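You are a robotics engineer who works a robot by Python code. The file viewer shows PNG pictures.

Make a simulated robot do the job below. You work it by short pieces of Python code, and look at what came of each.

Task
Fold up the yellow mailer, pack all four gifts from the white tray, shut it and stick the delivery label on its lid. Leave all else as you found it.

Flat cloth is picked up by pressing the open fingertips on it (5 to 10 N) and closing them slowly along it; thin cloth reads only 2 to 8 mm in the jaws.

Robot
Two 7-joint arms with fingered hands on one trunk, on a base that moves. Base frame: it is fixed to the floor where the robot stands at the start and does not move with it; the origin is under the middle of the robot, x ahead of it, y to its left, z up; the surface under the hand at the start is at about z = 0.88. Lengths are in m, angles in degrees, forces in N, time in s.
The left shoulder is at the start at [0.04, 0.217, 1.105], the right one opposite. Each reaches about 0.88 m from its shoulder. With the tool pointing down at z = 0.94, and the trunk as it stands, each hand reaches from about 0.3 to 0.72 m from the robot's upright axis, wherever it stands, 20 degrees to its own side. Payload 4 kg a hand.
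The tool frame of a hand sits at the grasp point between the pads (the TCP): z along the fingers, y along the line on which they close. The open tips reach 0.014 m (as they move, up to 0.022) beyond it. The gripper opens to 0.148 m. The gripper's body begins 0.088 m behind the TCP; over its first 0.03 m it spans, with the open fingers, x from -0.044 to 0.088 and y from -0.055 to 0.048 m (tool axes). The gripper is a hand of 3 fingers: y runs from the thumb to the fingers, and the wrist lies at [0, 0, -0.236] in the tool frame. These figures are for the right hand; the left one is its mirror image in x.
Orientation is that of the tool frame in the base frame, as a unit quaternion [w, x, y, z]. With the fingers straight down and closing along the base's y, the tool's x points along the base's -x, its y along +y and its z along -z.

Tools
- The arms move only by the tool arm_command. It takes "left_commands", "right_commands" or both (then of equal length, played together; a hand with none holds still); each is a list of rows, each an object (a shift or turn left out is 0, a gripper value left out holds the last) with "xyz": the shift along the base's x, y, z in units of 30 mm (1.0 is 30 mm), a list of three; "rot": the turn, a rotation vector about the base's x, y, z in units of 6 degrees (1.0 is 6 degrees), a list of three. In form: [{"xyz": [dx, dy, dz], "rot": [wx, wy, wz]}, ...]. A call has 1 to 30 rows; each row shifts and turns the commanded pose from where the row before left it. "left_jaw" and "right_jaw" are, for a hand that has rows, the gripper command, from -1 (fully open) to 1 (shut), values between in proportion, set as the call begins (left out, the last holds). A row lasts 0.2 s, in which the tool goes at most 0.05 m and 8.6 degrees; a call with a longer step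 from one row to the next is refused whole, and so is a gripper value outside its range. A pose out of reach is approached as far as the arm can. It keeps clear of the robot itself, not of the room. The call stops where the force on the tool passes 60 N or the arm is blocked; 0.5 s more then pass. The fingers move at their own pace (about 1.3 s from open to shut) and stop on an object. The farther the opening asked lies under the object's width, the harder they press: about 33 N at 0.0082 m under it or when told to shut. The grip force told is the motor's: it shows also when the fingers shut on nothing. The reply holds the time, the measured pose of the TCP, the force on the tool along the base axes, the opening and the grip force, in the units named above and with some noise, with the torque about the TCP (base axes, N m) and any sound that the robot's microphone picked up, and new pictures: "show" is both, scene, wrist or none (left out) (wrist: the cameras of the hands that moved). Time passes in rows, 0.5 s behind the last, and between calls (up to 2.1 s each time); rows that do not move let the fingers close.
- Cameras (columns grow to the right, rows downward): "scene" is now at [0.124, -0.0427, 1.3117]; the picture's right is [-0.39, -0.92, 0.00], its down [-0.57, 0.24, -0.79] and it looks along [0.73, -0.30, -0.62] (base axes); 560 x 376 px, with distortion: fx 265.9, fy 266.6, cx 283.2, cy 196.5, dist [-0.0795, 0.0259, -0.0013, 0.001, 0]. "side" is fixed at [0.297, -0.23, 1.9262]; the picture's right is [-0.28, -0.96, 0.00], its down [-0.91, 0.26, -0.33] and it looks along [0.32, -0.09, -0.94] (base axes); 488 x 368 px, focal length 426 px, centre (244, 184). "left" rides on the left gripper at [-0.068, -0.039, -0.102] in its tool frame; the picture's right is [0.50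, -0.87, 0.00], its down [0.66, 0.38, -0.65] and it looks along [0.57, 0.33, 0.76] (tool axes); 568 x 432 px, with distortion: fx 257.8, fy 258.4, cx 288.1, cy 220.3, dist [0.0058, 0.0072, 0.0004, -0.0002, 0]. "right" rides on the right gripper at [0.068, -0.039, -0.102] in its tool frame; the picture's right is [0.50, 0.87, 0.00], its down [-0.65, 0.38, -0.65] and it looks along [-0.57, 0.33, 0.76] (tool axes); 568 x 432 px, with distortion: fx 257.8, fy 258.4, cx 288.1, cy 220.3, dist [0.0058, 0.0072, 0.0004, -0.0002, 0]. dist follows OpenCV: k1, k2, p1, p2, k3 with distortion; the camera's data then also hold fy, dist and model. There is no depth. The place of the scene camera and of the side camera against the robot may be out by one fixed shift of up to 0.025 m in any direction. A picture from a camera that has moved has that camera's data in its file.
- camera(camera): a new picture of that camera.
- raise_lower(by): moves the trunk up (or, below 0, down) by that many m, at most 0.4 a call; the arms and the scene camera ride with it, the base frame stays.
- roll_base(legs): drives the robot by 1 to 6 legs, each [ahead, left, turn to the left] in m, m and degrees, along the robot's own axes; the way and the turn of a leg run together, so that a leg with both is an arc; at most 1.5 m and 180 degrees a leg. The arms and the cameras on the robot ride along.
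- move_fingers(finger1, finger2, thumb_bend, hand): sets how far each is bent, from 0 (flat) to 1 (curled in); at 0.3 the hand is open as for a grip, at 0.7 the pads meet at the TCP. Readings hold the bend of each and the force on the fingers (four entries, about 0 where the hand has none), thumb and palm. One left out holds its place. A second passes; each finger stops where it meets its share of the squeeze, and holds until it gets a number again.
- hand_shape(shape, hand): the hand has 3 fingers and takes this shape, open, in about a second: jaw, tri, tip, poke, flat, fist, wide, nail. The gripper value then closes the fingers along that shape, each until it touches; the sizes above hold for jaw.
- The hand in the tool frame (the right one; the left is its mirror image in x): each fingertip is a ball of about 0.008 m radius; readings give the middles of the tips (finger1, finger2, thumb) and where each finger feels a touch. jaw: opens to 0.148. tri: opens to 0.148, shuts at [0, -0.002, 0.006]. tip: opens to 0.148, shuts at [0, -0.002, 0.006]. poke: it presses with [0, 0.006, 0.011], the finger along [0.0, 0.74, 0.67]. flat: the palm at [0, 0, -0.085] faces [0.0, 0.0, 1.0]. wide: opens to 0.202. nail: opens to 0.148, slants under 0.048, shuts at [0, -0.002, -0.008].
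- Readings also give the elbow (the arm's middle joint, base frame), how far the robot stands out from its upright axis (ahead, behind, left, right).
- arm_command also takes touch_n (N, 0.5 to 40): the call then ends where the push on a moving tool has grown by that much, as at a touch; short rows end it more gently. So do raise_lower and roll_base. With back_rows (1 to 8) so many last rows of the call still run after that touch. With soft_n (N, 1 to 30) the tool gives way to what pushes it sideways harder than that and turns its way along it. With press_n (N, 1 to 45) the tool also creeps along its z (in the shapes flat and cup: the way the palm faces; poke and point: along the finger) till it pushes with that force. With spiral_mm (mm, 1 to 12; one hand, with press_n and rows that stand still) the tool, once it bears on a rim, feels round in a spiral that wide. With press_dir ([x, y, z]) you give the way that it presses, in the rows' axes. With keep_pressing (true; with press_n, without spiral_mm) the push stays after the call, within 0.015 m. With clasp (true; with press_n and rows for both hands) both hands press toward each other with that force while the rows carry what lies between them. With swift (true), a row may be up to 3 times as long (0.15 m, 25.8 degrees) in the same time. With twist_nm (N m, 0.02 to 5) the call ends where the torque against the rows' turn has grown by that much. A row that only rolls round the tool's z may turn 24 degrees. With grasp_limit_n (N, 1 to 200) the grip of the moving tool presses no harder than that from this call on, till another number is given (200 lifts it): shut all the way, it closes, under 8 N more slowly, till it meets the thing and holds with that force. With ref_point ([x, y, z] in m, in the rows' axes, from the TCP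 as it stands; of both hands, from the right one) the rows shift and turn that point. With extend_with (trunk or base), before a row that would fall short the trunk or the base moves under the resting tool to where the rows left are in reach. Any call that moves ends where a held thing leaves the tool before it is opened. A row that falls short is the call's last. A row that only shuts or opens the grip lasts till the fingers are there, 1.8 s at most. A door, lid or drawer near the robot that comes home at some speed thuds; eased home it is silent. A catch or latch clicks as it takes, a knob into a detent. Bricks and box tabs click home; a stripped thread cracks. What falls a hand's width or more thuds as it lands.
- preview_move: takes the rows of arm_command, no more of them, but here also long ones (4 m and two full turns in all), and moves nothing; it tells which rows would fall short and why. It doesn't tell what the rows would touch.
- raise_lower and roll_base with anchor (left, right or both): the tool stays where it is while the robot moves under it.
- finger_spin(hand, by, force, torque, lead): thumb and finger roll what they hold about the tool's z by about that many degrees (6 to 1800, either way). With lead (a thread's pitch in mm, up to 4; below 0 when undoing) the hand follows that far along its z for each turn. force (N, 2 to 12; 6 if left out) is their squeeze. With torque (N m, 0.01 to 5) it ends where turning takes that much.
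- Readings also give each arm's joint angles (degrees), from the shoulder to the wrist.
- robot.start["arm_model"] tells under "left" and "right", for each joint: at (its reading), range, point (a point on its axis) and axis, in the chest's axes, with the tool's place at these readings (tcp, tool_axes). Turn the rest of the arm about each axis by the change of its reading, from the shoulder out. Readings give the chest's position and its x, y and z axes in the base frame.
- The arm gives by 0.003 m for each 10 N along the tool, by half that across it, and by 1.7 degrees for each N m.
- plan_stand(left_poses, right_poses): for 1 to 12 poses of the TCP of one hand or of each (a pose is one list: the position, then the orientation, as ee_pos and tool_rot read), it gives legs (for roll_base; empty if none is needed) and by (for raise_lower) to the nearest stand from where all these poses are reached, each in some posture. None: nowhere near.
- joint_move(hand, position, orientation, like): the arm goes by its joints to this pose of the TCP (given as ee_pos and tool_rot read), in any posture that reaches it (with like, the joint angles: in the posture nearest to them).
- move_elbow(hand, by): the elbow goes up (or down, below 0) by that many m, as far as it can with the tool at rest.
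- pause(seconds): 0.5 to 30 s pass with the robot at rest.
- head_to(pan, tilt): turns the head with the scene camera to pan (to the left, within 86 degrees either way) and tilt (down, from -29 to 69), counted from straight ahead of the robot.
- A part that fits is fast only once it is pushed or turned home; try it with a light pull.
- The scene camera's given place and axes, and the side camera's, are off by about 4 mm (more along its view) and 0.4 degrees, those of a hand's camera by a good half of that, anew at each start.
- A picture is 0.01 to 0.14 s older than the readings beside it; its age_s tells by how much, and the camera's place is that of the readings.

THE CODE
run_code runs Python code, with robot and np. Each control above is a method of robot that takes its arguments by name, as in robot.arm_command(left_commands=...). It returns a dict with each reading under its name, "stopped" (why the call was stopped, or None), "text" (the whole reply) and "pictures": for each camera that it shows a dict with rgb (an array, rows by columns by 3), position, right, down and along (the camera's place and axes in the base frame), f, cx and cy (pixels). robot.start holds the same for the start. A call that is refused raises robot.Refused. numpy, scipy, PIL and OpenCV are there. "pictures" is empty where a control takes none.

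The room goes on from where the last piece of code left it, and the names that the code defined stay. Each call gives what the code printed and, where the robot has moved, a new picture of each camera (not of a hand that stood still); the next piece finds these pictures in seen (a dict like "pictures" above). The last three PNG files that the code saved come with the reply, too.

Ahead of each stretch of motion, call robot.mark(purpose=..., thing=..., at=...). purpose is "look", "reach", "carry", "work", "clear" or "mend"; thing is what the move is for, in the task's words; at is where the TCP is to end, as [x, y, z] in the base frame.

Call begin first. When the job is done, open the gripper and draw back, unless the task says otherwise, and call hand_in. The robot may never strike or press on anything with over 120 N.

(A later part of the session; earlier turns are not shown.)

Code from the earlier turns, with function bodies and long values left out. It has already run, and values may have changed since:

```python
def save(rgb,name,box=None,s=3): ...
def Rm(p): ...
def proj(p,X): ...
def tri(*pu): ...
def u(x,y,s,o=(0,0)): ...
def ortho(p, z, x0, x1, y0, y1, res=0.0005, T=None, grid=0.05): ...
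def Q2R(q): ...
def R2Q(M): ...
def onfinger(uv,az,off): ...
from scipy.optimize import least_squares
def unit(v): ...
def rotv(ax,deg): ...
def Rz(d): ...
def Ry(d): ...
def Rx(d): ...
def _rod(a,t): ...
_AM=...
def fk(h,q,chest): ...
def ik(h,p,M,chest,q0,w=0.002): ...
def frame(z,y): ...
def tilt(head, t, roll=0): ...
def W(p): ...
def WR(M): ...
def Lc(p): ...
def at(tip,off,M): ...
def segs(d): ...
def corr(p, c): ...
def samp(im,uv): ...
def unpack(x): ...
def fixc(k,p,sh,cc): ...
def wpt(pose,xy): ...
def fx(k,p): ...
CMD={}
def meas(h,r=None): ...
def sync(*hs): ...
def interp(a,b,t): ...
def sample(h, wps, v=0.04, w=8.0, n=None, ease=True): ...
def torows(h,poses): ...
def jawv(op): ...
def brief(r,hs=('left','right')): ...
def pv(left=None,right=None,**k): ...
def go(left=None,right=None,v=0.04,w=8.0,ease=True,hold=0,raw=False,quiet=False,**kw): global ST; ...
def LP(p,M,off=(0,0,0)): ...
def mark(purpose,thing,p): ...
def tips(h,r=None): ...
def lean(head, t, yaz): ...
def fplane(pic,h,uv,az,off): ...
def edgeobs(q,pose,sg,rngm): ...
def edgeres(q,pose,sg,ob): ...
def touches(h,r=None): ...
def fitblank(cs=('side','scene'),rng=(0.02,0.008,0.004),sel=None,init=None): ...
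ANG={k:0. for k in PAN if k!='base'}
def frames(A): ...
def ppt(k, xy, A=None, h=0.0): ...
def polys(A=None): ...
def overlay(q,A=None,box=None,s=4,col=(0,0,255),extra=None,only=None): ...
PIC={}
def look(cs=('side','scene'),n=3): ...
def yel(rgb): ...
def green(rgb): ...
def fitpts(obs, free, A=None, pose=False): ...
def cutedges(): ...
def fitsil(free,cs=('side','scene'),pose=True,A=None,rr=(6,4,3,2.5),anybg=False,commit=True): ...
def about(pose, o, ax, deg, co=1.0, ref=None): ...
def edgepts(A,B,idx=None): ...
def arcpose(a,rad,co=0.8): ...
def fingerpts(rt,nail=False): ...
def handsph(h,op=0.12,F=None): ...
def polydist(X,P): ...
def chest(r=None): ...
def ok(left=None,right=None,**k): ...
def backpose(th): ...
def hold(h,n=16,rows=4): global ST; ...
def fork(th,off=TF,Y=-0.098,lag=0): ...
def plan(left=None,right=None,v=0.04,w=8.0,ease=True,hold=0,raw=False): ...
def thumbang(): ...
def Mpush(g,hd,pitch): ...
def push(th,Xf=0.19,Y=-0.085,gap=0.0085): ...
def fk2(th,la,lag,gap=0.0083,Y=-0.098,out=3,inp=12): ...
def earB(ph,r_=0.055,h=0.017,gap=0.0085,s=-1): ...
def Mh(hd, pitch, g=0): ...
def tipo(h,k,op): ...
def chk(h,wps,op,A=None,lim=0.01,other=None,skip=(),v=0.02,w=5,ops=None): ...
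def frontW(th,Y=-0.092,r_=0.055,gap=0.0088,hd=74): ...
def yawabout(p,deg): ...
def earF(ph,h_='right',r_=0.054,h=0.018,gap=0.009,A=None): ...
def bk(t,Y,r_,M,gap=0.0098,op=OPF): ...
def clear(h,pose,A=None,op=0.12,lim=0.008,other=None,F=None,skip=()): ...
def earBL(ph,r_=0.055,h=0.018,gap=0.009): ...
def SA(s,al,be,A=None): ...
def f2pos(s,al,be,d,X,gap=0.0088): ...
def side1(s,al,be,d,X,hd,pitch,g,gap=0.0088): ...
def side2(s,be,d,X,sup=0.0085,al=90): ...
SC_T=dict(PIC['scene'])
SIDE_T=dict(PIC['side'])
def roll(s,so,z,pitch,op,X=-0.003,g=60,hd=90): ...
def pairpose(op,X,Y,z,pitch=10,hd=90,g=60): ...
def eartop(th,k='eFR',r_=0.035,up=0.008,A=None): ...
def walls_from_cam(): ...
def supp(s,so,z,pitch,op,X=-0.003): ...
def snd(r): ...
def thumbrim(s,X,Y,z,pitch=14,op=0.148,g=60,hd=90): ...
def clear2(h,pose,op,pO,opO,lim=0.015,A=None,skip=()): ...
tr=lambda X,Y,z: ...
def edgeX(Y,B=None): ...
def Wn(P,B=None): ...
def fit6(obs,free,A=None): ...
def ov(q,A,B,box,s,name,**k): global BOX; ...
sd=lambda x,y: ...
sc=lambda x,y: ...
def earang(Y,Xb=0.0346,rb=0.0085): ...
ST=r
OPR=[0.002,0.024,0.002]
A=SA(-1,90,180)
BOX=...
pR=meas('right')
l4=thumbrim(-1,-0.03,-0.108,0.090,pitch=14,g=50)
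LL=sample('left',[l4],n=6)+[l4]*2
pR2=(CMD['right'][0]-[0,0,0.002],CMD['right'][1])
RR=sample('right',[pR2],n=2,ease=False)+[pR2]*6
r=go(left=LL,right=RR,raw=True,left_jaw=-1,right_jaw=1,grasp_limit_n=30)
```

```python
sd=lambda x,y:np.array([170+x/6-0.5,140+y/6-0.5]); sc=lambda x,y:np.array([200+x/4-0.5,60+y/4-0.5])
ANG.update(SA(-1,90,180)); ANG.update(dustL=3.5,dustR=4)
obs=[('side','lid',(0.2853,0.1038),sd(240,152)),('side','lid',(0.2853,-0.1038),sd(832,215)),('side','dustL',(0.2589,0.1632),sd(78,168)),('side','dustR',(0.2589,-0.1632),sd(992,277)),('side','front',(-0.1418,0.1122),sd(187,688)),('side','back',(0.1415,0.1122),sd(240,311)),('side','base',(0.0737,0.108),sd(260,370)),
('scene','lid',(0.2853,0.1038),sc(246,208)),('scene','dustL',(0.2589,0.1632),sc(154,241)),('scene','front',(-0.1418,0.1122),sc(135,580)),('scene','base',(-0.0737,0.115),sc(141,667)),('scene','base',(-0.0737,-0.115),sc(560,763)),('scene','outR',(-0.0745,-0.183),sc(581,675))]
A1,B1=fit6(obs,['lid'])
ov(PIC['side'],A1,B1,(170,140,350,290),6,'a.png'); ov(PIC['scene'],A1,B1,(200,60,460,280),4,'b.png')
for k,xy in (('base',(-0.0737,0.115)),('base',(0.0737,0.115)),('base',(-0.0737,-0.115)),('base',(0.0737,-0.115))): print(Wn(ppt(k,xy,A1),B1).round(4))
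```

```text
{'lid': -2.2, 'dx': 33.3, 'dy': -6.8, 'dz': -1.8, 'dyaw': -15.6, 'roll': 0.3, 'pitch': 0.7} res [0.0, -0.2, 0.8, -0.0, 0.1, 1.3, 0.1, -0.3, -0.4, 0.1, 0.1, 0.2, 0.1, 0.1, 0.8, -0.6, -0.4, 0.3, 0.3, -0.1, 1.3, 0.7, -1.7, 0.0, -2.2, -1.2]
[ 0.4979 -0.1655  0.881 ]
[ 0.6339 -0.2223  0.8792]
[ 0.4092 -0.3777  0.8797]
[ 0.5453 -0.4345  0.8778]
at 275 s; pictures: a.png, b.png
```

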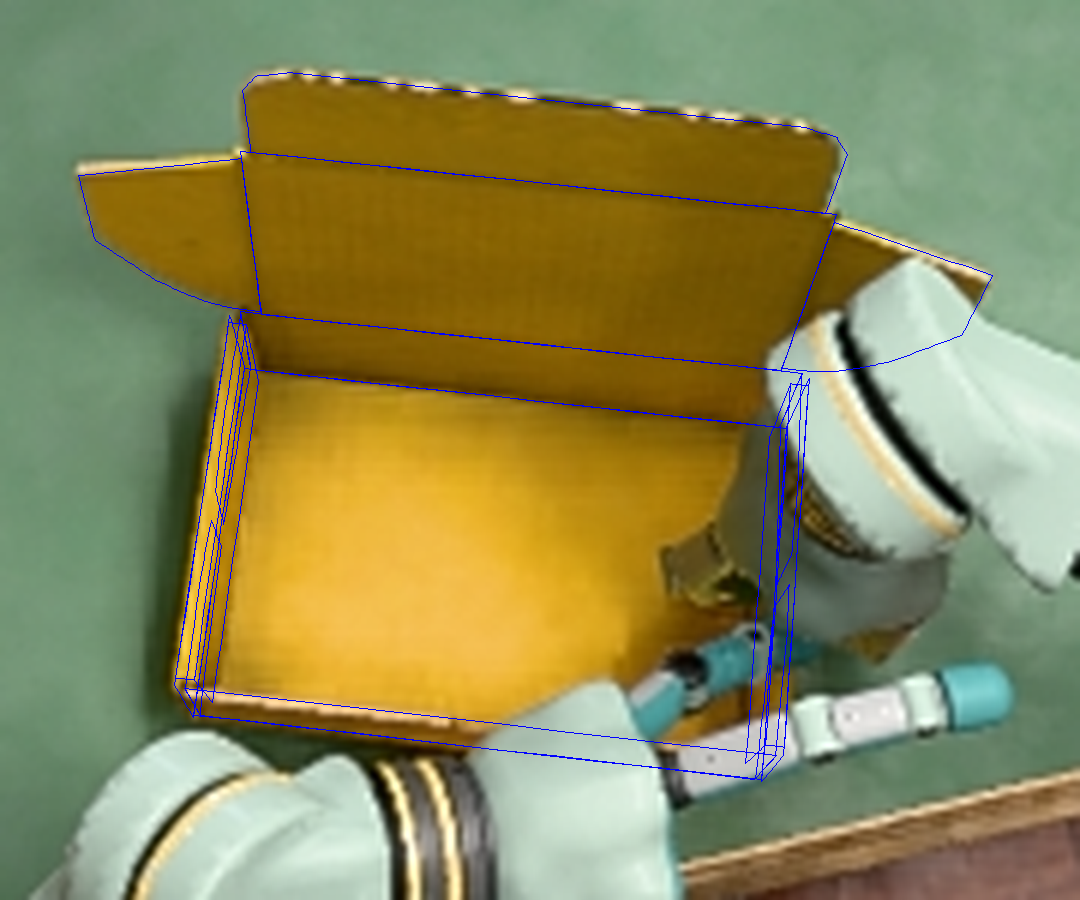

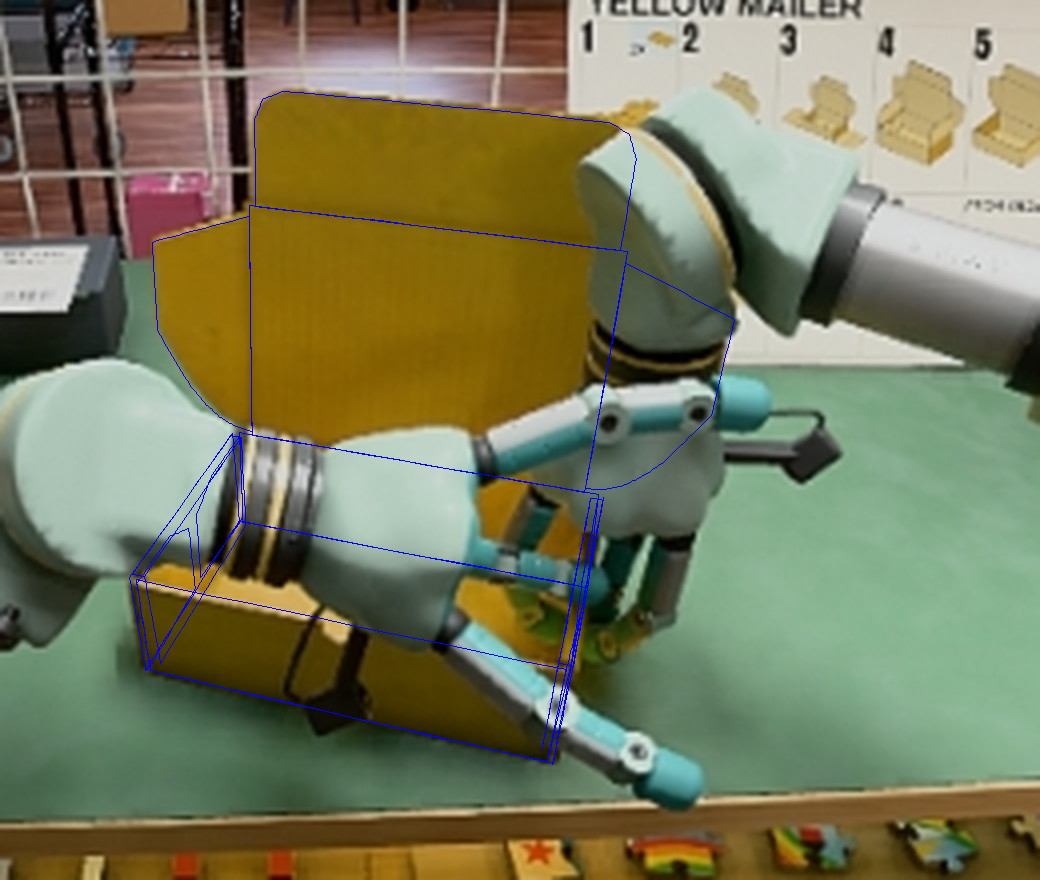

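```python
BOX=dict(c=np.array([B1['c'][0],B1['c'][1],0.88]),yaw=B1['yaw']); ANG.update(lid=-3.5)
fitsil(['lid','dustR','dustL'],rr=(4,3,2.5))
print(BOX,Lc(tips('right')).round(4),Lc(tips('left')).round(4),touches('right'))
pR=meas('right'); OPR=[0.0,0.012,0.0]
ML=CMD['left'][1]; th=np.array(ST['left_fingertips'][2]); print(th,tipo('left','th',0.148))
for X in (-0.028,-0.035):
  for z in (0.087,0.078):
    l5=(at(W((X,-0.109,z)),th,ML),ML); print(X,z,clear2('left',l5,0.148,pR,OPR,0.012,ANG))
ov(PIC['left'],ANG,BOX,(368,0,568,160),5,'c.png',only=['outR','rimR','innR','front'])
```

```text
{'lid': '-4.1±0.1', 'dustR': '0.5±1.7', 'dustL': '-1.5±0.9', 'dx': '-2.7±0.3', 'dy': '2.9±0.2', 'dyaw': '-0.4±0.2'} [('side', 176), ('scene', 122)] rms 0.88
{'c': array([ 0.5188, -0.297 ,  0.88  ]), 'yaw': np.float64(-23.05465011463295)} [[-0.0009 -0.1244  0.026 ]
 [ 0.0036 -0.1033  0.0293]
 [ 0.0089 -0.123   0.0247]] [[-0.1643 -0.1637  0.1149]
 [-0.0692 -0.1626  0.2195]
 [-0.0323 -0.119   0.0902]] [(1, [0.0029, -0.1092, 0.0289], [0.0059, -0.0007, 0.0004])]
[ 0.     -0.0818  0.0058] [ 0.    -0.082  0.006]
-0.028 0.087 {'thT-outR': 10, 'thd-rimR': 11, 'thT-rimR': 9, 'thd-innR': 11, 'thT-innR': 9, 'thd-other f2p': 16}
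-0.028 0.078 {'thd-eFR': 8, 'thT-eFR': 5, 'thd-outR': 5, 'thT-outR': 2, 'thd-rimR': 2, 'thT-rimR': 0, 'thd-innR': 2, 'thT-innR': 0, 'thd-other f2p': 16}
-0.035 0.087 {'thT-outR': 10, 'thd-rimR': 11, 'thT-rimR': 9, 'thd-innR': 11, 'thT-innR': 9, 'thd-other f2p': 22}
-0.035 0.078 {'thd-eFR': 8, 'thT-eFR': 5, 'thd-outR': 5, 'thT-outR': 2, 'thd-rimR': 2, 'thT-rimR': 0, 'thd-innR': 2, 'thT-innR': 0, 'thd-other f2p': 22}
at 275 s; pictures: c.png
```

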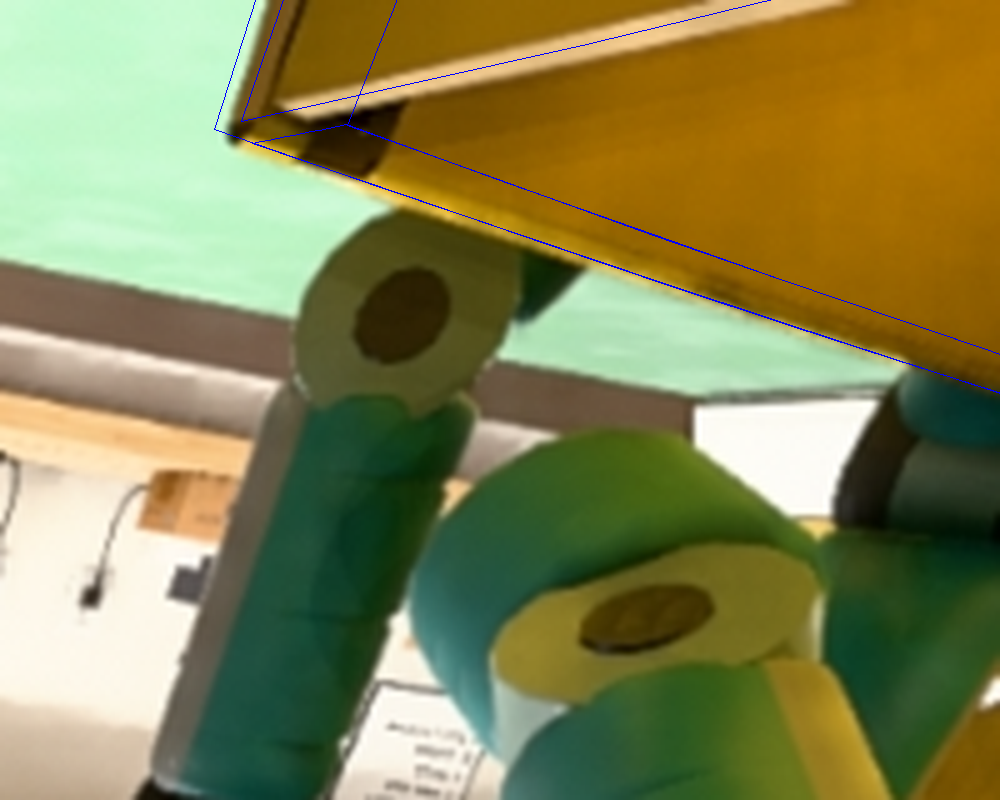

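```python
l5=(at(W((-0.028,-0.1095,0.0835)),th,ML),ML)
ok(left=[l5]); mark('work','top of the right side wall',l5[0])
r=go(left=[l5],v=0.006,ease=False)
print(Lc(tips('left')).round(4),touches('left'))
r=hold('left',26,8)
print(snd(r),Lc(tips('left')).round(4),touches('left'),touches('right'))
look(('side','scene','left','right'),1)
save(PIC['left']['rgb'],'c.png',(368,0,568,160),5)
```

```text
preview 1 rows: every row is in reach
left fingertips at the last pose, as now bent (base frame): [[0.31, -0.374, 0.988], [0.397, -0.411, 1.094], [0.449, -0.385, 0.964]]
t 276.7 stopped: None
  left L [-0.0881 -0.1318  0.1369] err [-0.9  2.4  1. ] 0.5deg F [-0.3, 0.2, -0.5] ff [0.0, 0.0, 0.0, 0.0, 0.1, 0.0] op 0.1468 q [55, 18, -43, 104, -105, 68, 83]
  right L [ 0.0079 -0.1236  0.0309] err [-0.8 -0.7 -0.2] 0.5deg F [0.5, 0.1, 1.8] ff [0.0, 11.0, 0.1, 0.0, 0.1, 0.0] op 0.0035 q [94, 25, -88, 80, -125, 114, 49]
  > right_touch: [-, [-0.0126, 0.0078, 0.0029], -]
  > left joints allow a turn about the tool's z of: [250.0, -120.0]
[[-0.1619 -0.1523  0.1092]
 [-0.0667 -0.151   0.2137]
 [-0.0301 -0.1073  0.0843]] []
t 278.9 stopped: None
  left L [-0.0895 -0.1315  0.1264] err [0. 0. 0.] 0.0deg F [-2.9, 2.3, 25.9] ff [0.1, 0.1, 0.0, 0.1, 26.0, 0.0] op 0.1458 q [53, 19, -43, 105, -105, 66, 79]
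  > left_mean force: [0.53, 1.59, 16.08]
  > left_still pressing with: 26
  > left_touch: [-, -, [-0.0048, -0.0828, 0.0132]]
  > right_mean force: [0.31, -1.69, 0.41]
  > right_touch: [-, [-0.0125, 0.0069, 0.0018], [-0.0077, -0.0103, -0.0129]]
  > left joints allow a turn about the tool's z of: [250.0, -120.0]
  > heard: click, click
['heard: click, click'] [[-0.1611 -0.1518  0.0933]
 [-0.0736 -0.1516  0.2043]
 [-0.0311 -0.1091  0.0811]] [(2, [-0.028, -0.1128, 0.0723], [-0.005, -0.0059, 0.0064])] [(1, [0.0046, -0.1103, 0.0291], [0.0061, -0.0021, -0.0001]), (2, [0.0201, -0.1193, 0.0437], [-0.007, -0.0094, -0.0192])]
at 279 s; pictures: scene, left, side, c.png
```

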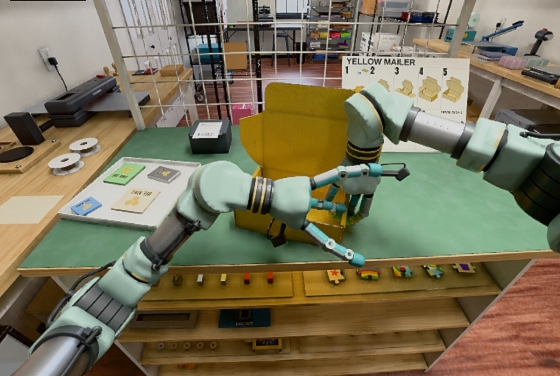

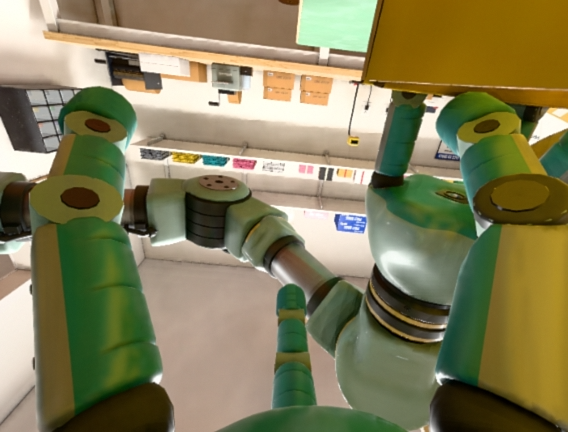

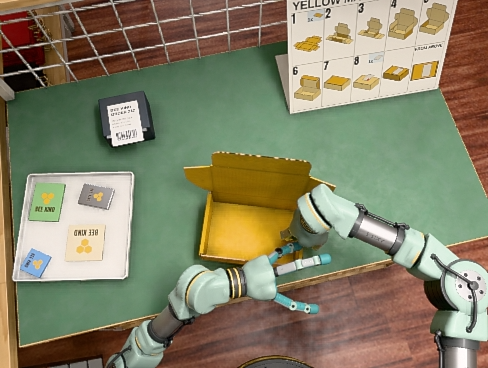

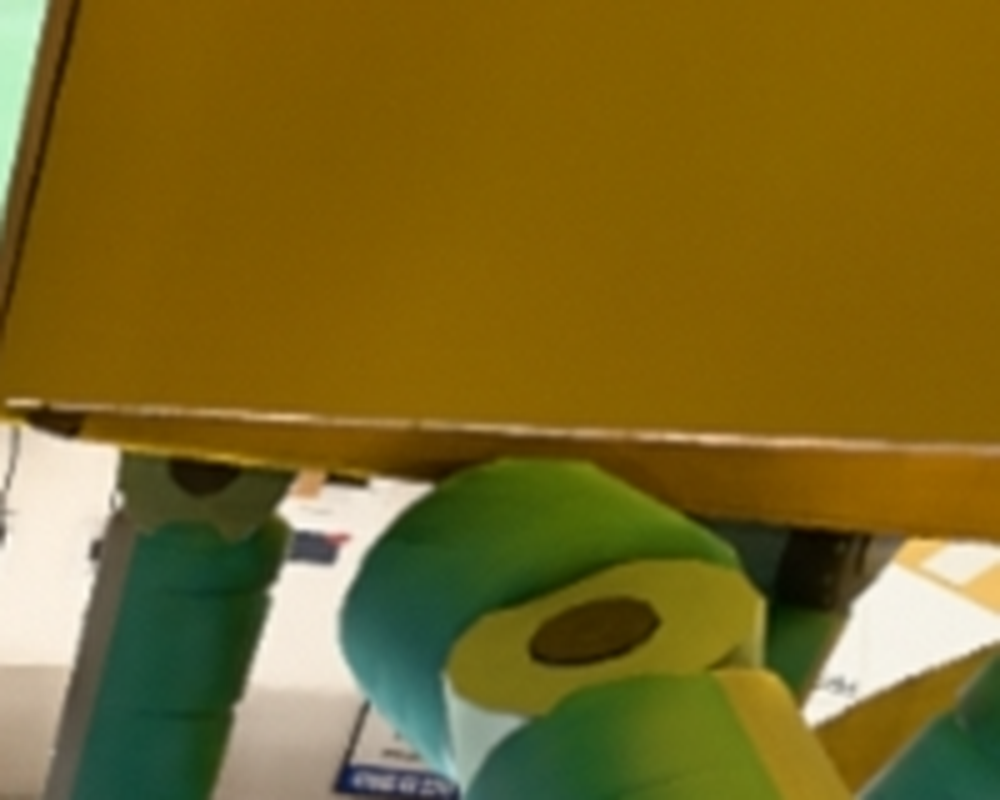

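```python
look(('side','scene'),6)
save(PIC['side']['rgb'],'a.png',(5,165,145,290),8); save(PIC['scene']['rgb'],'b.png',(50,145,200,230),7); save(SC_T['rgb'],'c.png',None,2)
print(SC_T['position'],PIC['scene']['position'],SIDE_T['position'])
```

```text
[ 0.059  -0.2281  1.3094] [ 0.0612 -0.2292  1.3102] [ 0.3099 -0.219   1.9154]
at 279 s; pictures: a.png, b.png, c.png
```

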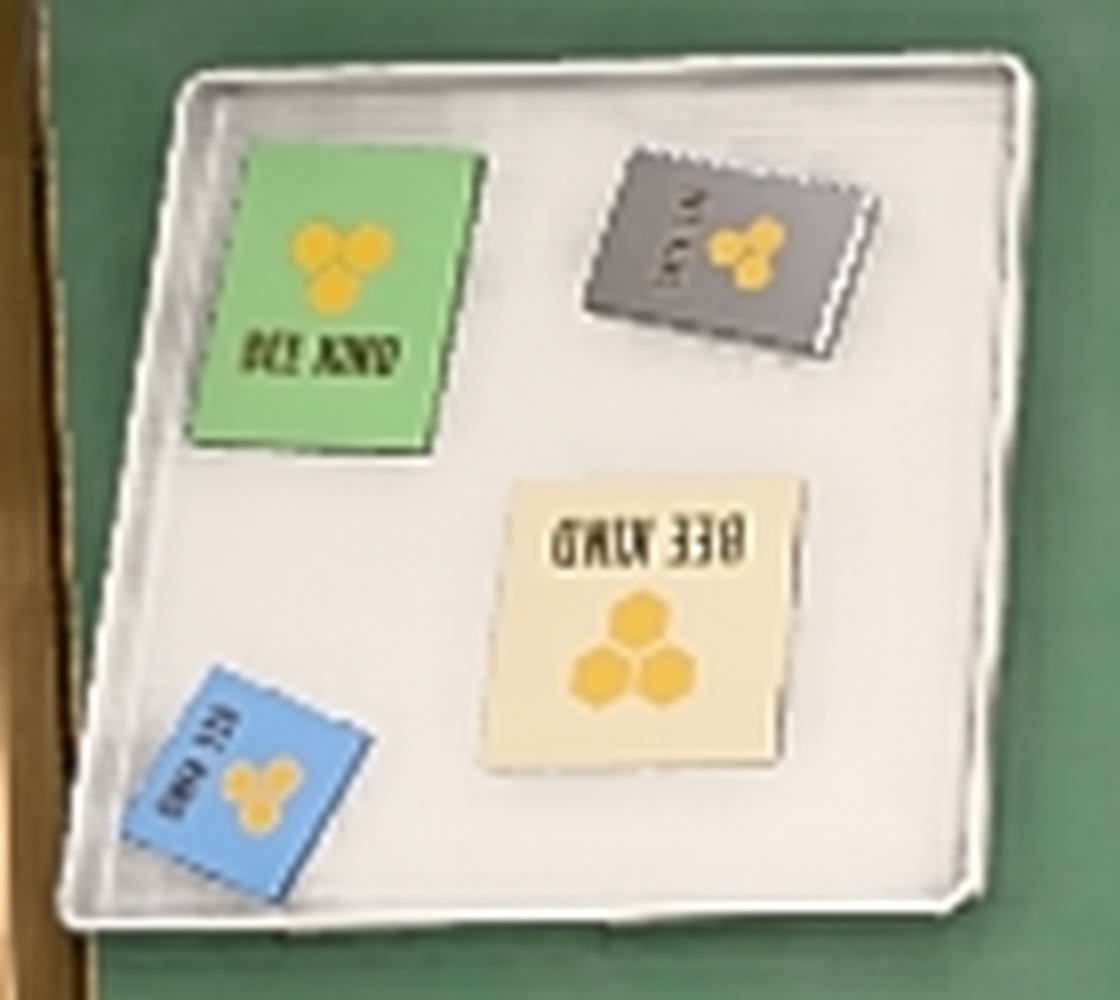

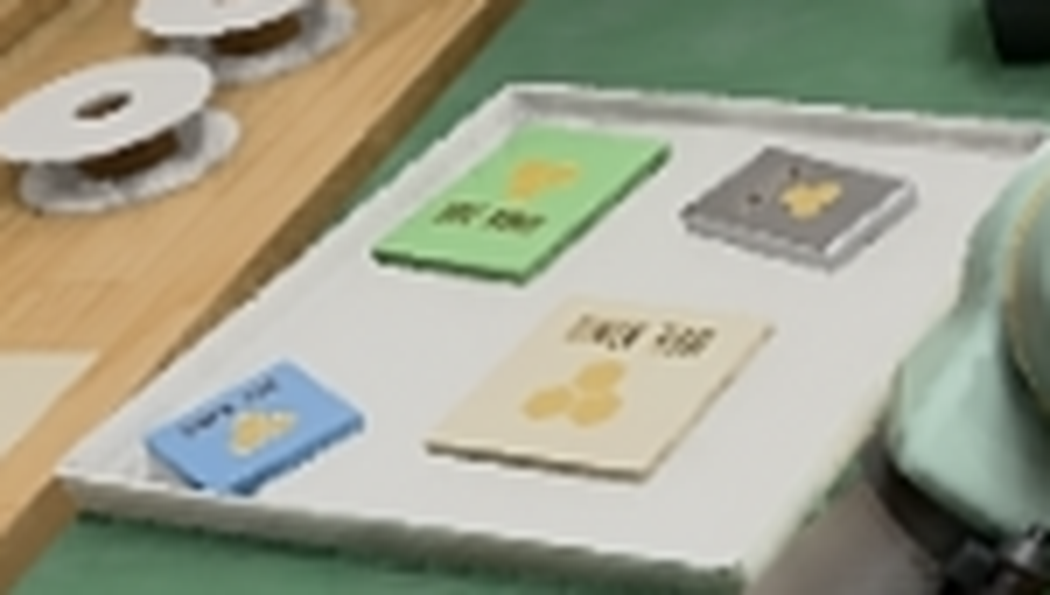

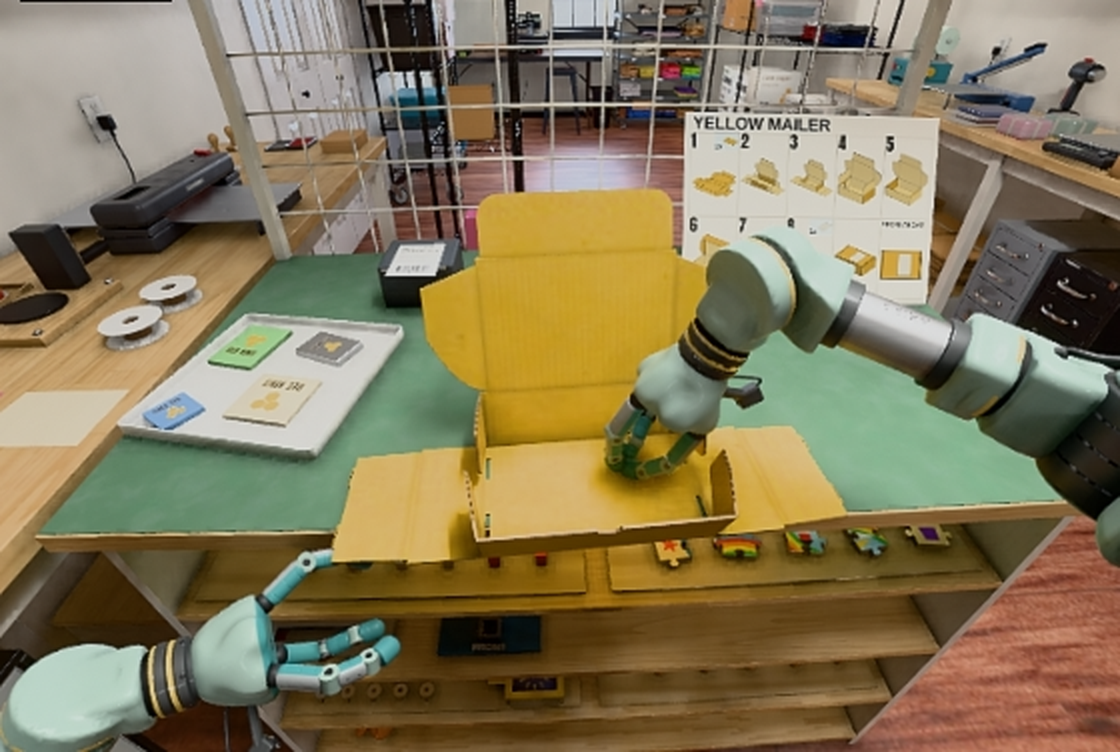

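```python
sd=lambda x,y:np.array([5+x/8-0.5,165+y/8-0.5]); sc=lambda x,y:np.array([50+x/7-0.5,145+y/7-0.5])
GO={'green':([(248,143),(482,150),(428,447),(186,440)],[(522,125),(668,143),(523,272),(372,252)]),
'gray':([(634,150),(872,190),(824,347),(585,305)],[(767,147),(914,182),(827,250),(682,208)]),
'beige':([(512,480),(806,478),(776,763),(477,768)],[(570,299),(772,320),(645,472),(426,440)]),
'blue':([(214,664),(370,735),(277,900),(118,830)],[(283,362),(364,412),None,(146,436)]),
'tray':([(178,72),(1032,55),(975,915),(60,925)],[(505,86),None,(745,572),(58,472)])}
def rect(v):
    c=np.array([v[0],v[1],v[2]]); return c+np.array([[1,1,0],[1,-1,0],[-1,-1,0],[-1,1,0]])*[v[4]/2,v[5]/2,0]@Rz(v[3]).T
G={}
for k,(a,b) in GO.items():
    def f(v):
        P=rect(v); o=[proj(PIC['side'],P[i:i+1])[0]-sd(*a[i]) for i in range(4)]+[proj(PIC['scene'],P[i:i+1])[0]-sc(*b[i]) for i in range(4) if b[i]]
        return np.concatenate(o)
    s=least_squares(f,[0.68,0.1,0.89,-15,0.08,0.08]); G[k]=s.x; print(k,s.x.round(4),s.fun.round(1))
```

```text
green [  0.7449   0.1731   0.8912 -17.8949   0.0973   0.0751] [-0.3  0.2 -0.3  0.1 -0.1  0.1  0.   0.1  0.6  0.1  0.3  0.1  0.2 -0.  -0.1 -0.3]
gray [  0.7234   0.0509   0.8958 -26.7865   0.0521   0.0776] [ 0.  -0.  -0.2  0.3 -0.1  0.2 -0.2 -0.1  0.3 -0.1 -0.  -0.2  0.5 -0.2 -0.1  0.3]
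beige [  0.6153   0.0974   0.8898 -15.5648   0.0874   0.0897] [ 0.2  0.2 -0.2  0.   0.1 -0.1  0.1 -0.3 -0.1 -0.3  0.3  0.1 -0.1 -0.  -0.3  0.3]
blue [  0.5997   0.2196   0.8912 -38.4058   0.0527   0.0552] [-0.3  0.3  0.  -0.   0.2 -0.   0.  -0.1  0.6 -0.2 -0.3 -0.  -0.1  0.2]
tray [  0.6654   0.1109   0.8965 -14.8161   0.2665   0.2706] [ 0.8  0.5  0.1  0.1  0.4 -1.5 -0.5  0.2  1.1  0.2 -0.5 -0.4 -1.3  0.5]
at 279 s; pictures: none, as the robot has not moved
```

```python
T=(G['tray'][0],G['tray'][1],np.radians(G['tray'][3]))
ortho(PIC['side'],0.884,-0.16,0.16,-0.16,0.16,0.00035,T).save('a.png')
ortho(PIC['scene'],0.884,-0.16,0.16,-0.16,0.16,0.00035,T).save('b.png')
for k in G: print(k,((rect(G[k])-[T[0],T[1],0])@Rz(G['tray'][3]))[:,:2].round(3).tolist())
```

```text
green [[0.111, 0.115], [0.107, 0.04], [0.01, 0.046], [0.014, 0.121]]
gray [[0.105, -0.011], [0.089, -0.087], [0.038, -0.076], [0.054, 0.0]]
beige [[-0.001, 0.018], [-0.002, -0.071], [-0.089, -0.07], [-0.088, 0.019]]
blue [[-0.056, 0.103], [-0.078, 0.052], [-0.127, 0.074], [-0.104, 0.124]]
tray [[0.133, 0.135], [0.133, -0.135], [-0.133, -0.135], [-0.133, 0.135]]
at 279 s; pictures: a.png, b.png
```

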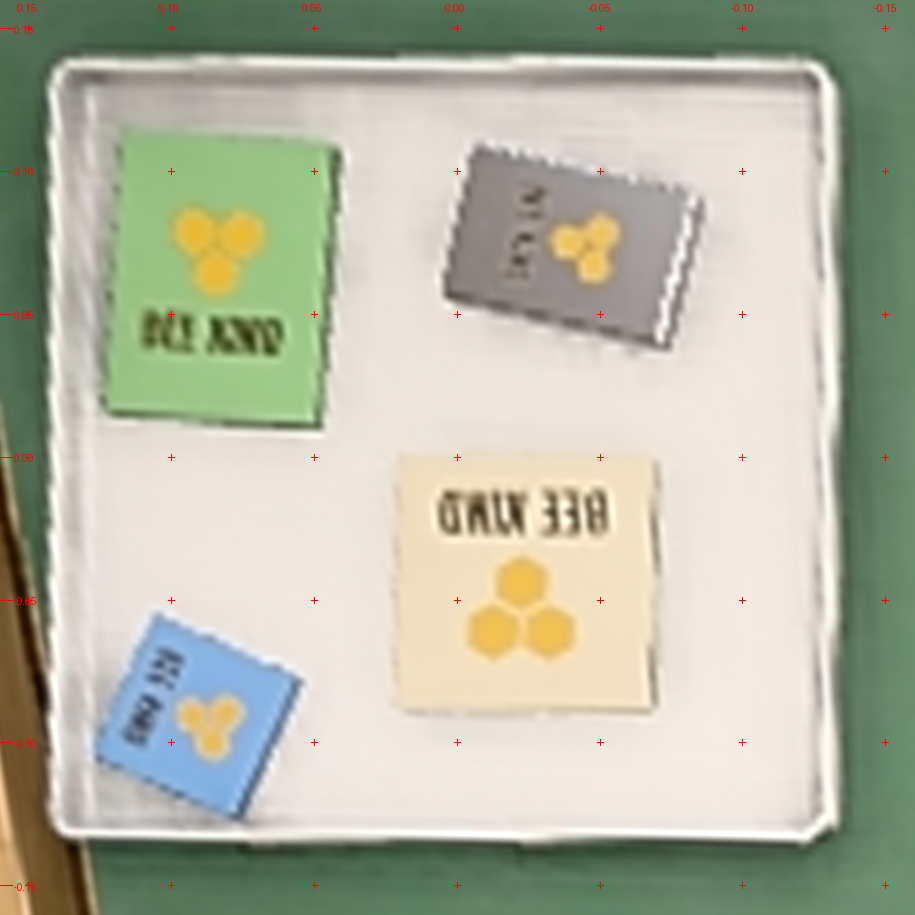

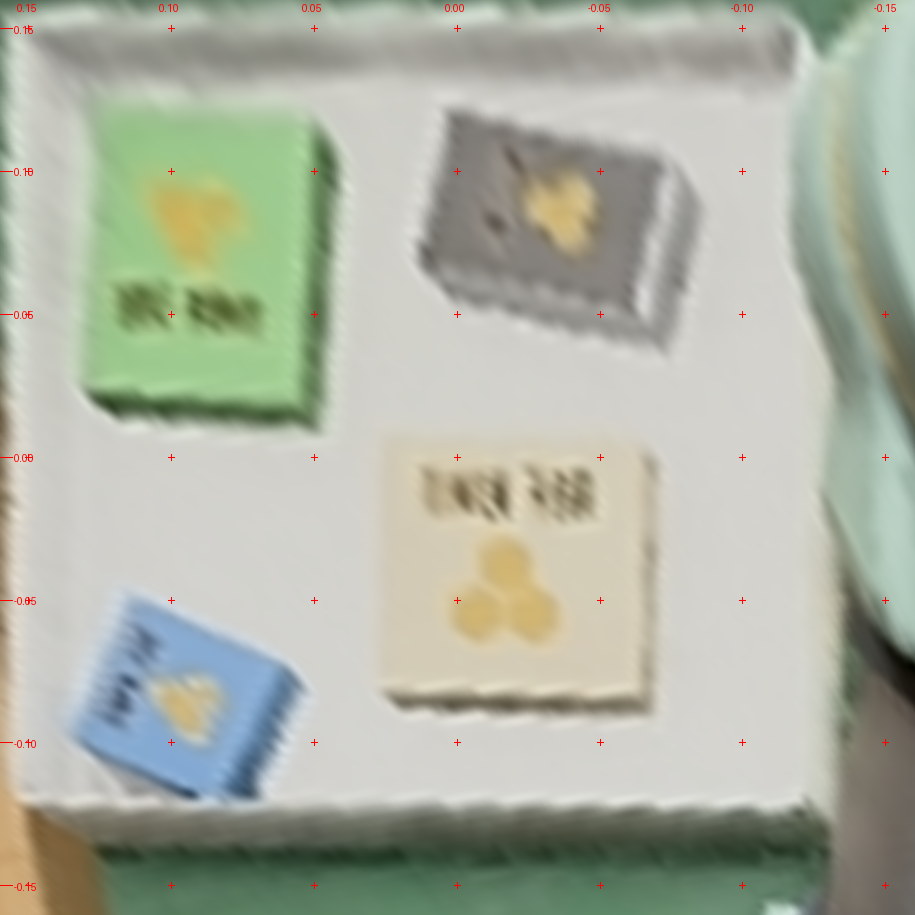

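```python
save(PIC['side']['rgb'],'a.png',(90,82,165,155),13); save(PIC['scene']['rgb'],'b.png',(180,110,245,162),15); save(PIC['side']['rgb'],'c.png',(280,0,465,120),6)
```

```text
at 279 s; pictures: a.png, b.png, c.png
```

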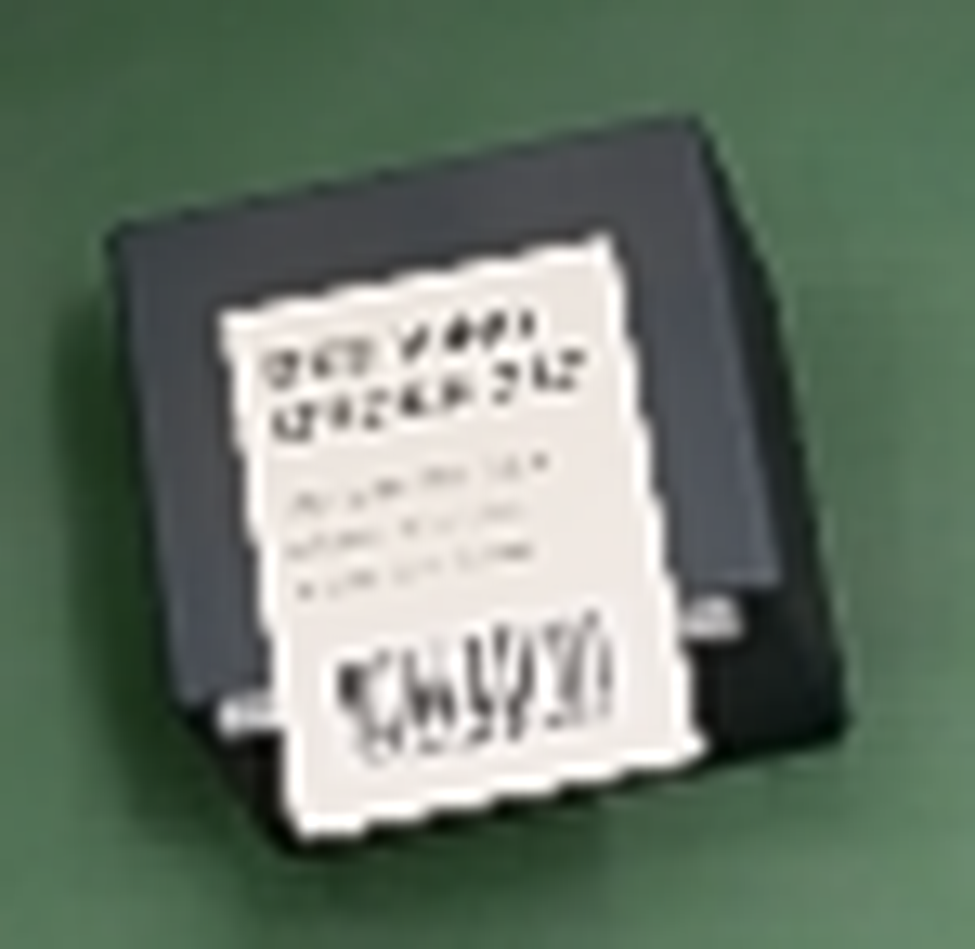

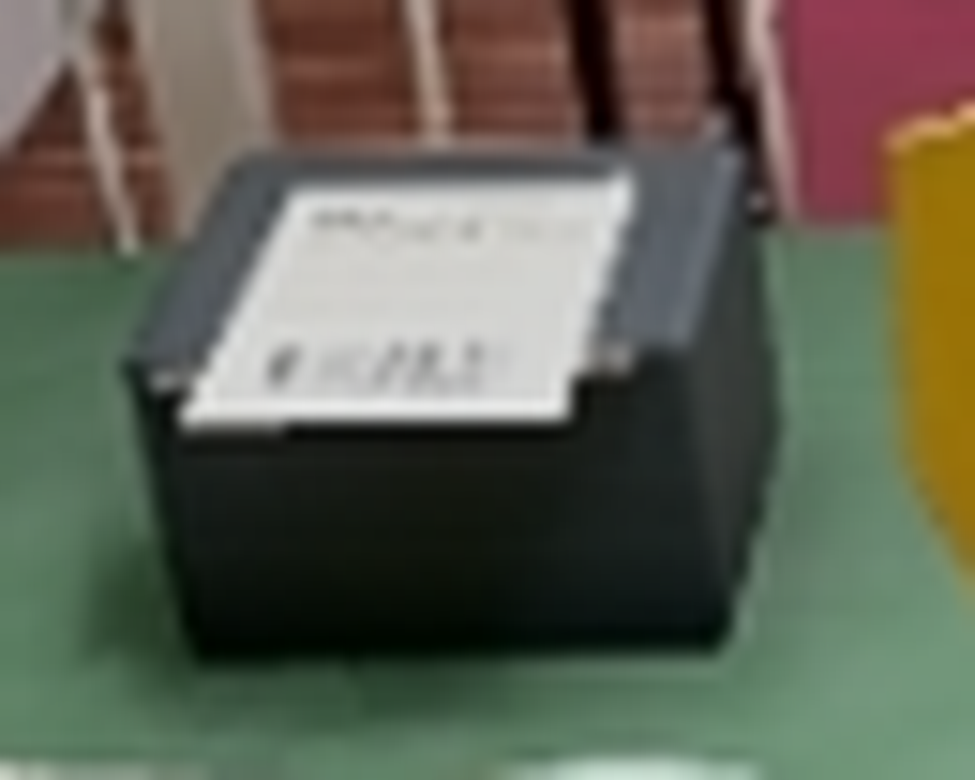

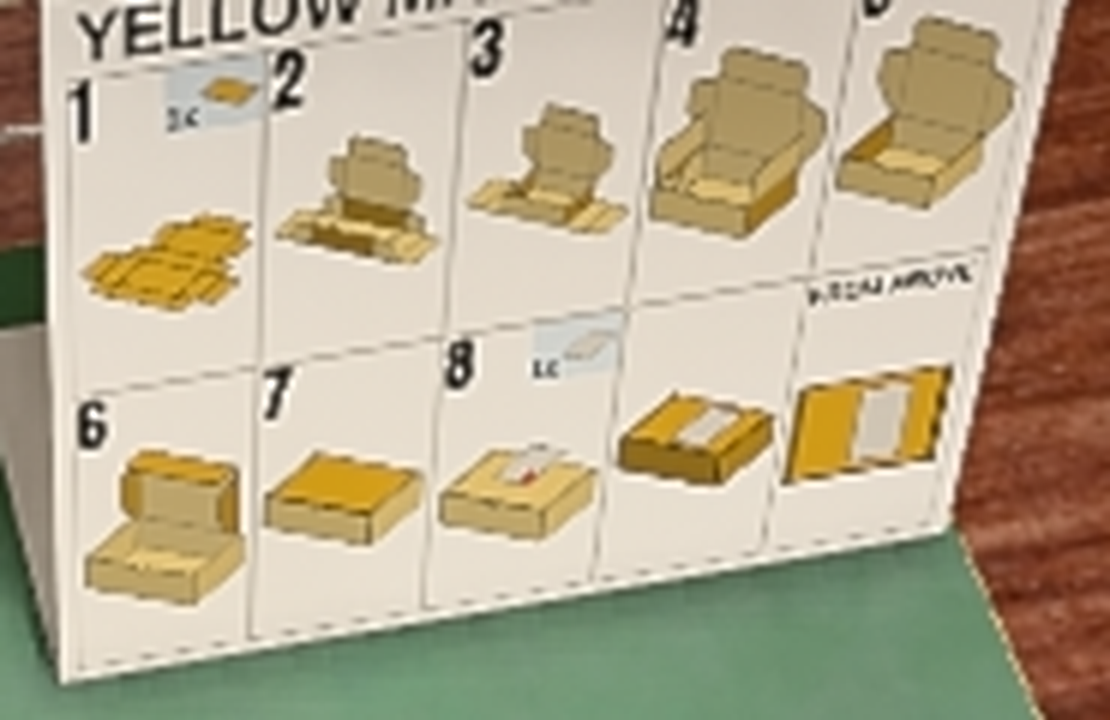

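```python
sd=lambda x,y:np.array([90+x/13-0.5,82+y/13-0.5]); sc=lambda x,y:np.array([180+x/15-0.5,110+y/15-0.5])
GO2={'label':([(220,312),(612,236),(706,755),(295,840)],[(295,187),(636,175),(570,418),(180,425)]),'printer':([(108,230),(698,113),(785,585),(175,705)],[(235,155),(750,148),(690,348),(125,358)])}
for k,(a,b) in GO2.items():
    def f(v):
        P=rect(v); o=[proj(PIC['side'],P[i:i+1])[0]-sd(*a[i]) for i in range(4)]+[proj(PIC['scene'],P[i:i+1])[0]-sc(*b[i]) for i in range(4) if b[i]]
        return np.concatenate(o)
    s=least_squares(f,[0.88,-0.05,0.95,-5,0.1,0.08]); G[k]=s.x; print(k,s.x.round(4),s.fun.round(1)); print(rect(s.x).round(4))
print(chest(),ST['robot x, y, heading'],ST['stands out'],_AM['left']['rng'],_AM['right']['rng'])
print([l for l in ST['text'].split('\n') if 'trunk' in l])
```

```text
label [ 0.8697 -0.0682  0.9554 -2.8525  0.1162  0.0779] [-0.1  0.1 -0.  -0.3 -0.1  0.   0.2  0.2  0.1  0.3  0.4  0.3 -0.3 -0.5 -0.  -0.1]
[[ 0.9296 -0.0323  0.9554]
 [ 0.9258 -0.11    0.9554]
 [ 0.8097 -0.1042  0.9554]
 [ 0.8136 -0.0265  0.9554]]
printer [ 0.899  -0.0703  0.9533 -3.2729  0.1066  0.1179] [ 0.1  0.   0.2 -0.  -0.2 -0.2 -0.1  0.2  0.1  0.3 -0.  -0.3 -0.1 -0.2 -0.   0.3]
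[[ 0.9555 -0.0145  0.9533]
 [ 0.9488 -0.1322  0.9533]
 [ 0.8424 -0.1261  0.9533]
 [ 0.8491 -0.0084  0.9533]]
(array([-0.075 , -0.2301,  1.106 ]), array([[ 0.9952,  0.0974,  0.0022],
       [-0.0974,  0.9952,  0.0002],
       [-0.0022, -0.0004,  1.    ]])) [-0.0772, -0.231, -5.3] [0.625, 0.276, 0.387, 0.41] [[ -66.  170.]
 [ -23.  147.]
 [-147.  147.]
 [   2.  144.]
 [-164.  164.]
 [-164.  164.]
 [-172.  172.]] [[ -66.  170.]
 [ -23.  147.]
 [-147.  147.]
 [   2.  144.]
 [-164.  164.]
 [-164.  164.]
 [-172.  172.]]
['trunk travel left (down, up): [-0.277, 0.229]']
at 279 s; pictures: none, as the robot has not moved
```

```python
def down(h):
    a=np.radians(h); return frame(np.array([0,0,-1.]),np.array([np.cos(a),np.sin(a),0]))
def chestat(x,y,hd,z=1.106): return np.array([x+0.002,y,z]),Rz(hd)
def bestik(h,p,M,ch,seeds):
    o=[]
    for q0 in seeds:
        q,e,a=ik(h,np.array(p),M,ch,q0); m=_AM[h]['rng']; o.append((e>0.002 or a>1,-min((q-m[:,0]).min(),(m[:,1]-q).min()),q,e))
    return o[0] if not o[0][0] else min(o,key=lambda t:t[:2])
sL=[[80,30,-75,70,-110,105,40],[80,30,-75,70,-110,105,-60],[80,30,-75,70,-110,105,130]]
PL={'gray':((0.723,0.051,0.90),down(153)),'green':((0.745,0.173,0.90),down(200)),'green hi':((0.745,0.173,0.96),down(200)),'blue':((0.60,0.22,0.90),down(300)),'beige':((0.615,0.097,0.90),down(254)),'beige2':((0.615,0.097,0.90),down(164)),
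'box175':((0.49,-0.27,0.91),down(176)),'box265':((0.49,-0.31,0.91),down(266)),'box hi':((0.48,-0.27,1.0),down(220)),'label':((0.825,-0.066,0.955),Mh(-3,12,0))}
for st in ((0.09,-0.14,-3),(0.095,-0.08,-3),(0.10,-0.03,-3)):
  for z in (1.106,1.17):
    ch=chestat(*st,z); print(st,z)
    for k,(p,M) in PL.items():
        b=bestik('left',p,M,ch,sL); el=fk('left',b[2],ch)[2][3]; print('   ',k,'FAIL %.3f'%b[3] if b[0] else '',b[2].round(0).astype(int).tolist(),el.round(2))
```

```text
(0.09, -0.14, -3) 1.106
    gray  [96, 27, -97, 61, -118, 108, -24] [0.48 0.2  1.14]
    green  [94, 32, -95, 47, -121, 111, 2] [0.47 0.23 1.13]
    green hi  [101, 31, -98, 44, -121, 117, -4] [0.47 0.22 1.17]
    blue  [82, 59, -72, 95, -138, 126, 113] [0.37 0.36 1.09]
    beige  [87, 46, -80, 97, -133, 121, 86] [0.43 0.3  1.1 ]
    beige2  [95, 46, -93, 97, -122, 110, 2] [0.43 0.3  1.13]
    box175  [93, -3, -87, 92, -123, 113, 57] [0.5  0.01 1.13]
    box265  [85, -10, -76, 84, -144, 131, 134] [ 0.49 -0.04  1.08]
    box hi  [100, -4, -78, 90, -124, 126, 94] [0.49 0.   1.18]
    label  [50, 16, -45, 95, 11, -75, 72] [0.43 0.14 0.89]
(0.09, -0.14, -3) 1.17
    gray  [89, 27, -96, 61, -119, 101, -21] [0.49 0.2  1.16]
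    green  [87, 32, -92, 47, -122, 104, 5] [0.47 0.23 1.16]
    green hi  [94, 32, -95, 47, -121, 110, 2] [0.47 0.23 1.19]
    blue  [72, 59, -70, 95, -138, 117, 118] [0.36 0.36 1.12]
    beige  [78, 45, -79, 96, -136, 115, 89] [0.42 0.3  1.12]
    beige2  [88, 46, -93, 96, -124, 103, 5] [0.43 0.3  1.16]
    box175  [86, -3, -90, 92, -129, 109, 59] [0.5  0.01 1.15]
    box265  [77, -10, -79, 84, -150, 128, 135] [ 0.48 -0.04  1.1 ]
    box hi  [92, -3, -81, 93, -130, 123, 97] [0.5  0.01 1.19]
    label  [42, 13, -41, 90, 0, -65, 68] [0.4  0.13 0.92]
(0.095, -0.08, -3) 1.106
    gray  [95, 21, -96, 61, -118, 108, -18] [0.5  0.22 1.14]
    green  [94, 29, -94, 53, -122, 111, 11] [0.48 0.27 1.13]
    green hi  [101, 28, -97, 50, -121, 117, 6] [0.48 0.26 1.17]
    blue  [80, 54, -70, 100, -140, 129, 122] [0.4  0.4  1.08]
    beige  [86, 39, -79, 98, -134, 122, 93] [0.46 0.32 1.09]
    beige2  [95, 39, -93, 98, -121, 110, 10] [0.46 0.33 1.13]
    box175  [94, -12, -88, 80, -123, 112, 55] [0.49 0.01 1.13]
    box265  [87, -20, -78, 69, -142, 126, 133] [ 0.47 -0.04  1.1 ]
    box hi  [102, -13, -80, 77, -124, 124, 92] [0.48 0.   1.18]
    label  [47, 4, -39, 90, 3, -76, 65] [0.43 0.13 0.87]
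(0.095, -0.08, -3) 1.17
    gray  [89, 21, -96, 61, -119, 102, -15] [0.5  0.22 1.16]
    green  [87, 29, -92, 53, -123, 104, 14] [0.48 0.27 1.15]
    green hi  [94, 29, -94, 53, -122, 110, 11] [0.48 0.27 1.19]
    blue  [71, 53, -68, 100, -142, 121, 125] [0.39 0.4  1.1 ]
    beige  [78, 39, -79, 97, -138, 117, 95] [0.45 0.32 1.12]
    beige2  [88, 39, -93, 97, -125, 104, 13] [0.46 0.33 1.16]
    box175  [87, -12, -91, 80, -128, 108, 57] [0.49 0.01 1.15]
    box265  [78, -20, -80, 70, -147, 123, 134] [ 0.46 -0.03  1.11]
    box hi  [93, -13, -82, 81, -129, 121, 96] [0.49 0.01 1.2 ]
    label  [34, -9, -19, 85, -12, -56, 42] [0.37 0.06 0.89]
(0.1, -0.03, -3) 1.106
    gray  [95, 15, -96, 59, -118, 108, -15] [0.51 0.23 1.14]
    green  [94, 26, -93, 56, -122, 111, 17] [0.5  0.3  1.13]
    green hi  [100, 25, -95, 53, -121, 117, 13] [0.49 0.29 1.17]
    blue  [79, 48, -69, 103, -142, 131, 128] [0.42 0.43 1.07]
    beige  [86, 32, -79, 97, -135, 123, 98] [0.48 0.34 1.09]
    beige2  [95, 33, -92, 97, -121, 110, 16] [0.48 0.34 1.13]
    box175  [96, -21, -90, 68, -120, 110, 52] [0.47 0.01 1.14]
    box265 FAIL 0.017 [96, -21, -90, 68, -116, 102, 147] [0.47 0.01 1.14]
    box hi  [110, -21, -90, 66, -106, 111, 94] [0.45 0.01 1.22]
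    label  [38, -19, -16, 86, -14, -63, 38] [0.38 0.05 0.86]
(0.1, -0.03, -3) 1.17
    gray  [89, 15, -96, 59, -119, 102, -12] [0.51 0.23 1.16]
    green  [87, 26, -92, 56, -123, 104, 20] [0.5  0.3  1.15]
    green hi  [93, 26, -93, 56, -122, 110, 18] [0.5  0.3  1.19]
    blue  [70, 48, -67, 103, -145, 125, 130] [0.42 0.42 1.09]
    beige  [78, 32, -79, 97, -139, 118, 100] [0.48 0.34 1.11]
    beige2  [88, 33, -93, 97, -125, 104, 19] [0.48 0.34 1.16]
    box175  [86, -21, -90, 68, -129, 109, 53] [0.47 0.01 1.15]
    box265 FAIL 0.017 [86, -21, -90, 68, -126, 102, 147] [0.47 0.01 1.15]
    box hi  [100, -21, -89, 69, -116, 110, 97] [0.47 0.01 1.23]
    label  [33, -20, -13, 80, -23, -50, 36] [0.35 0.04 0.9 ]
at 279 s; pictures: none, as the robot has not moved
```

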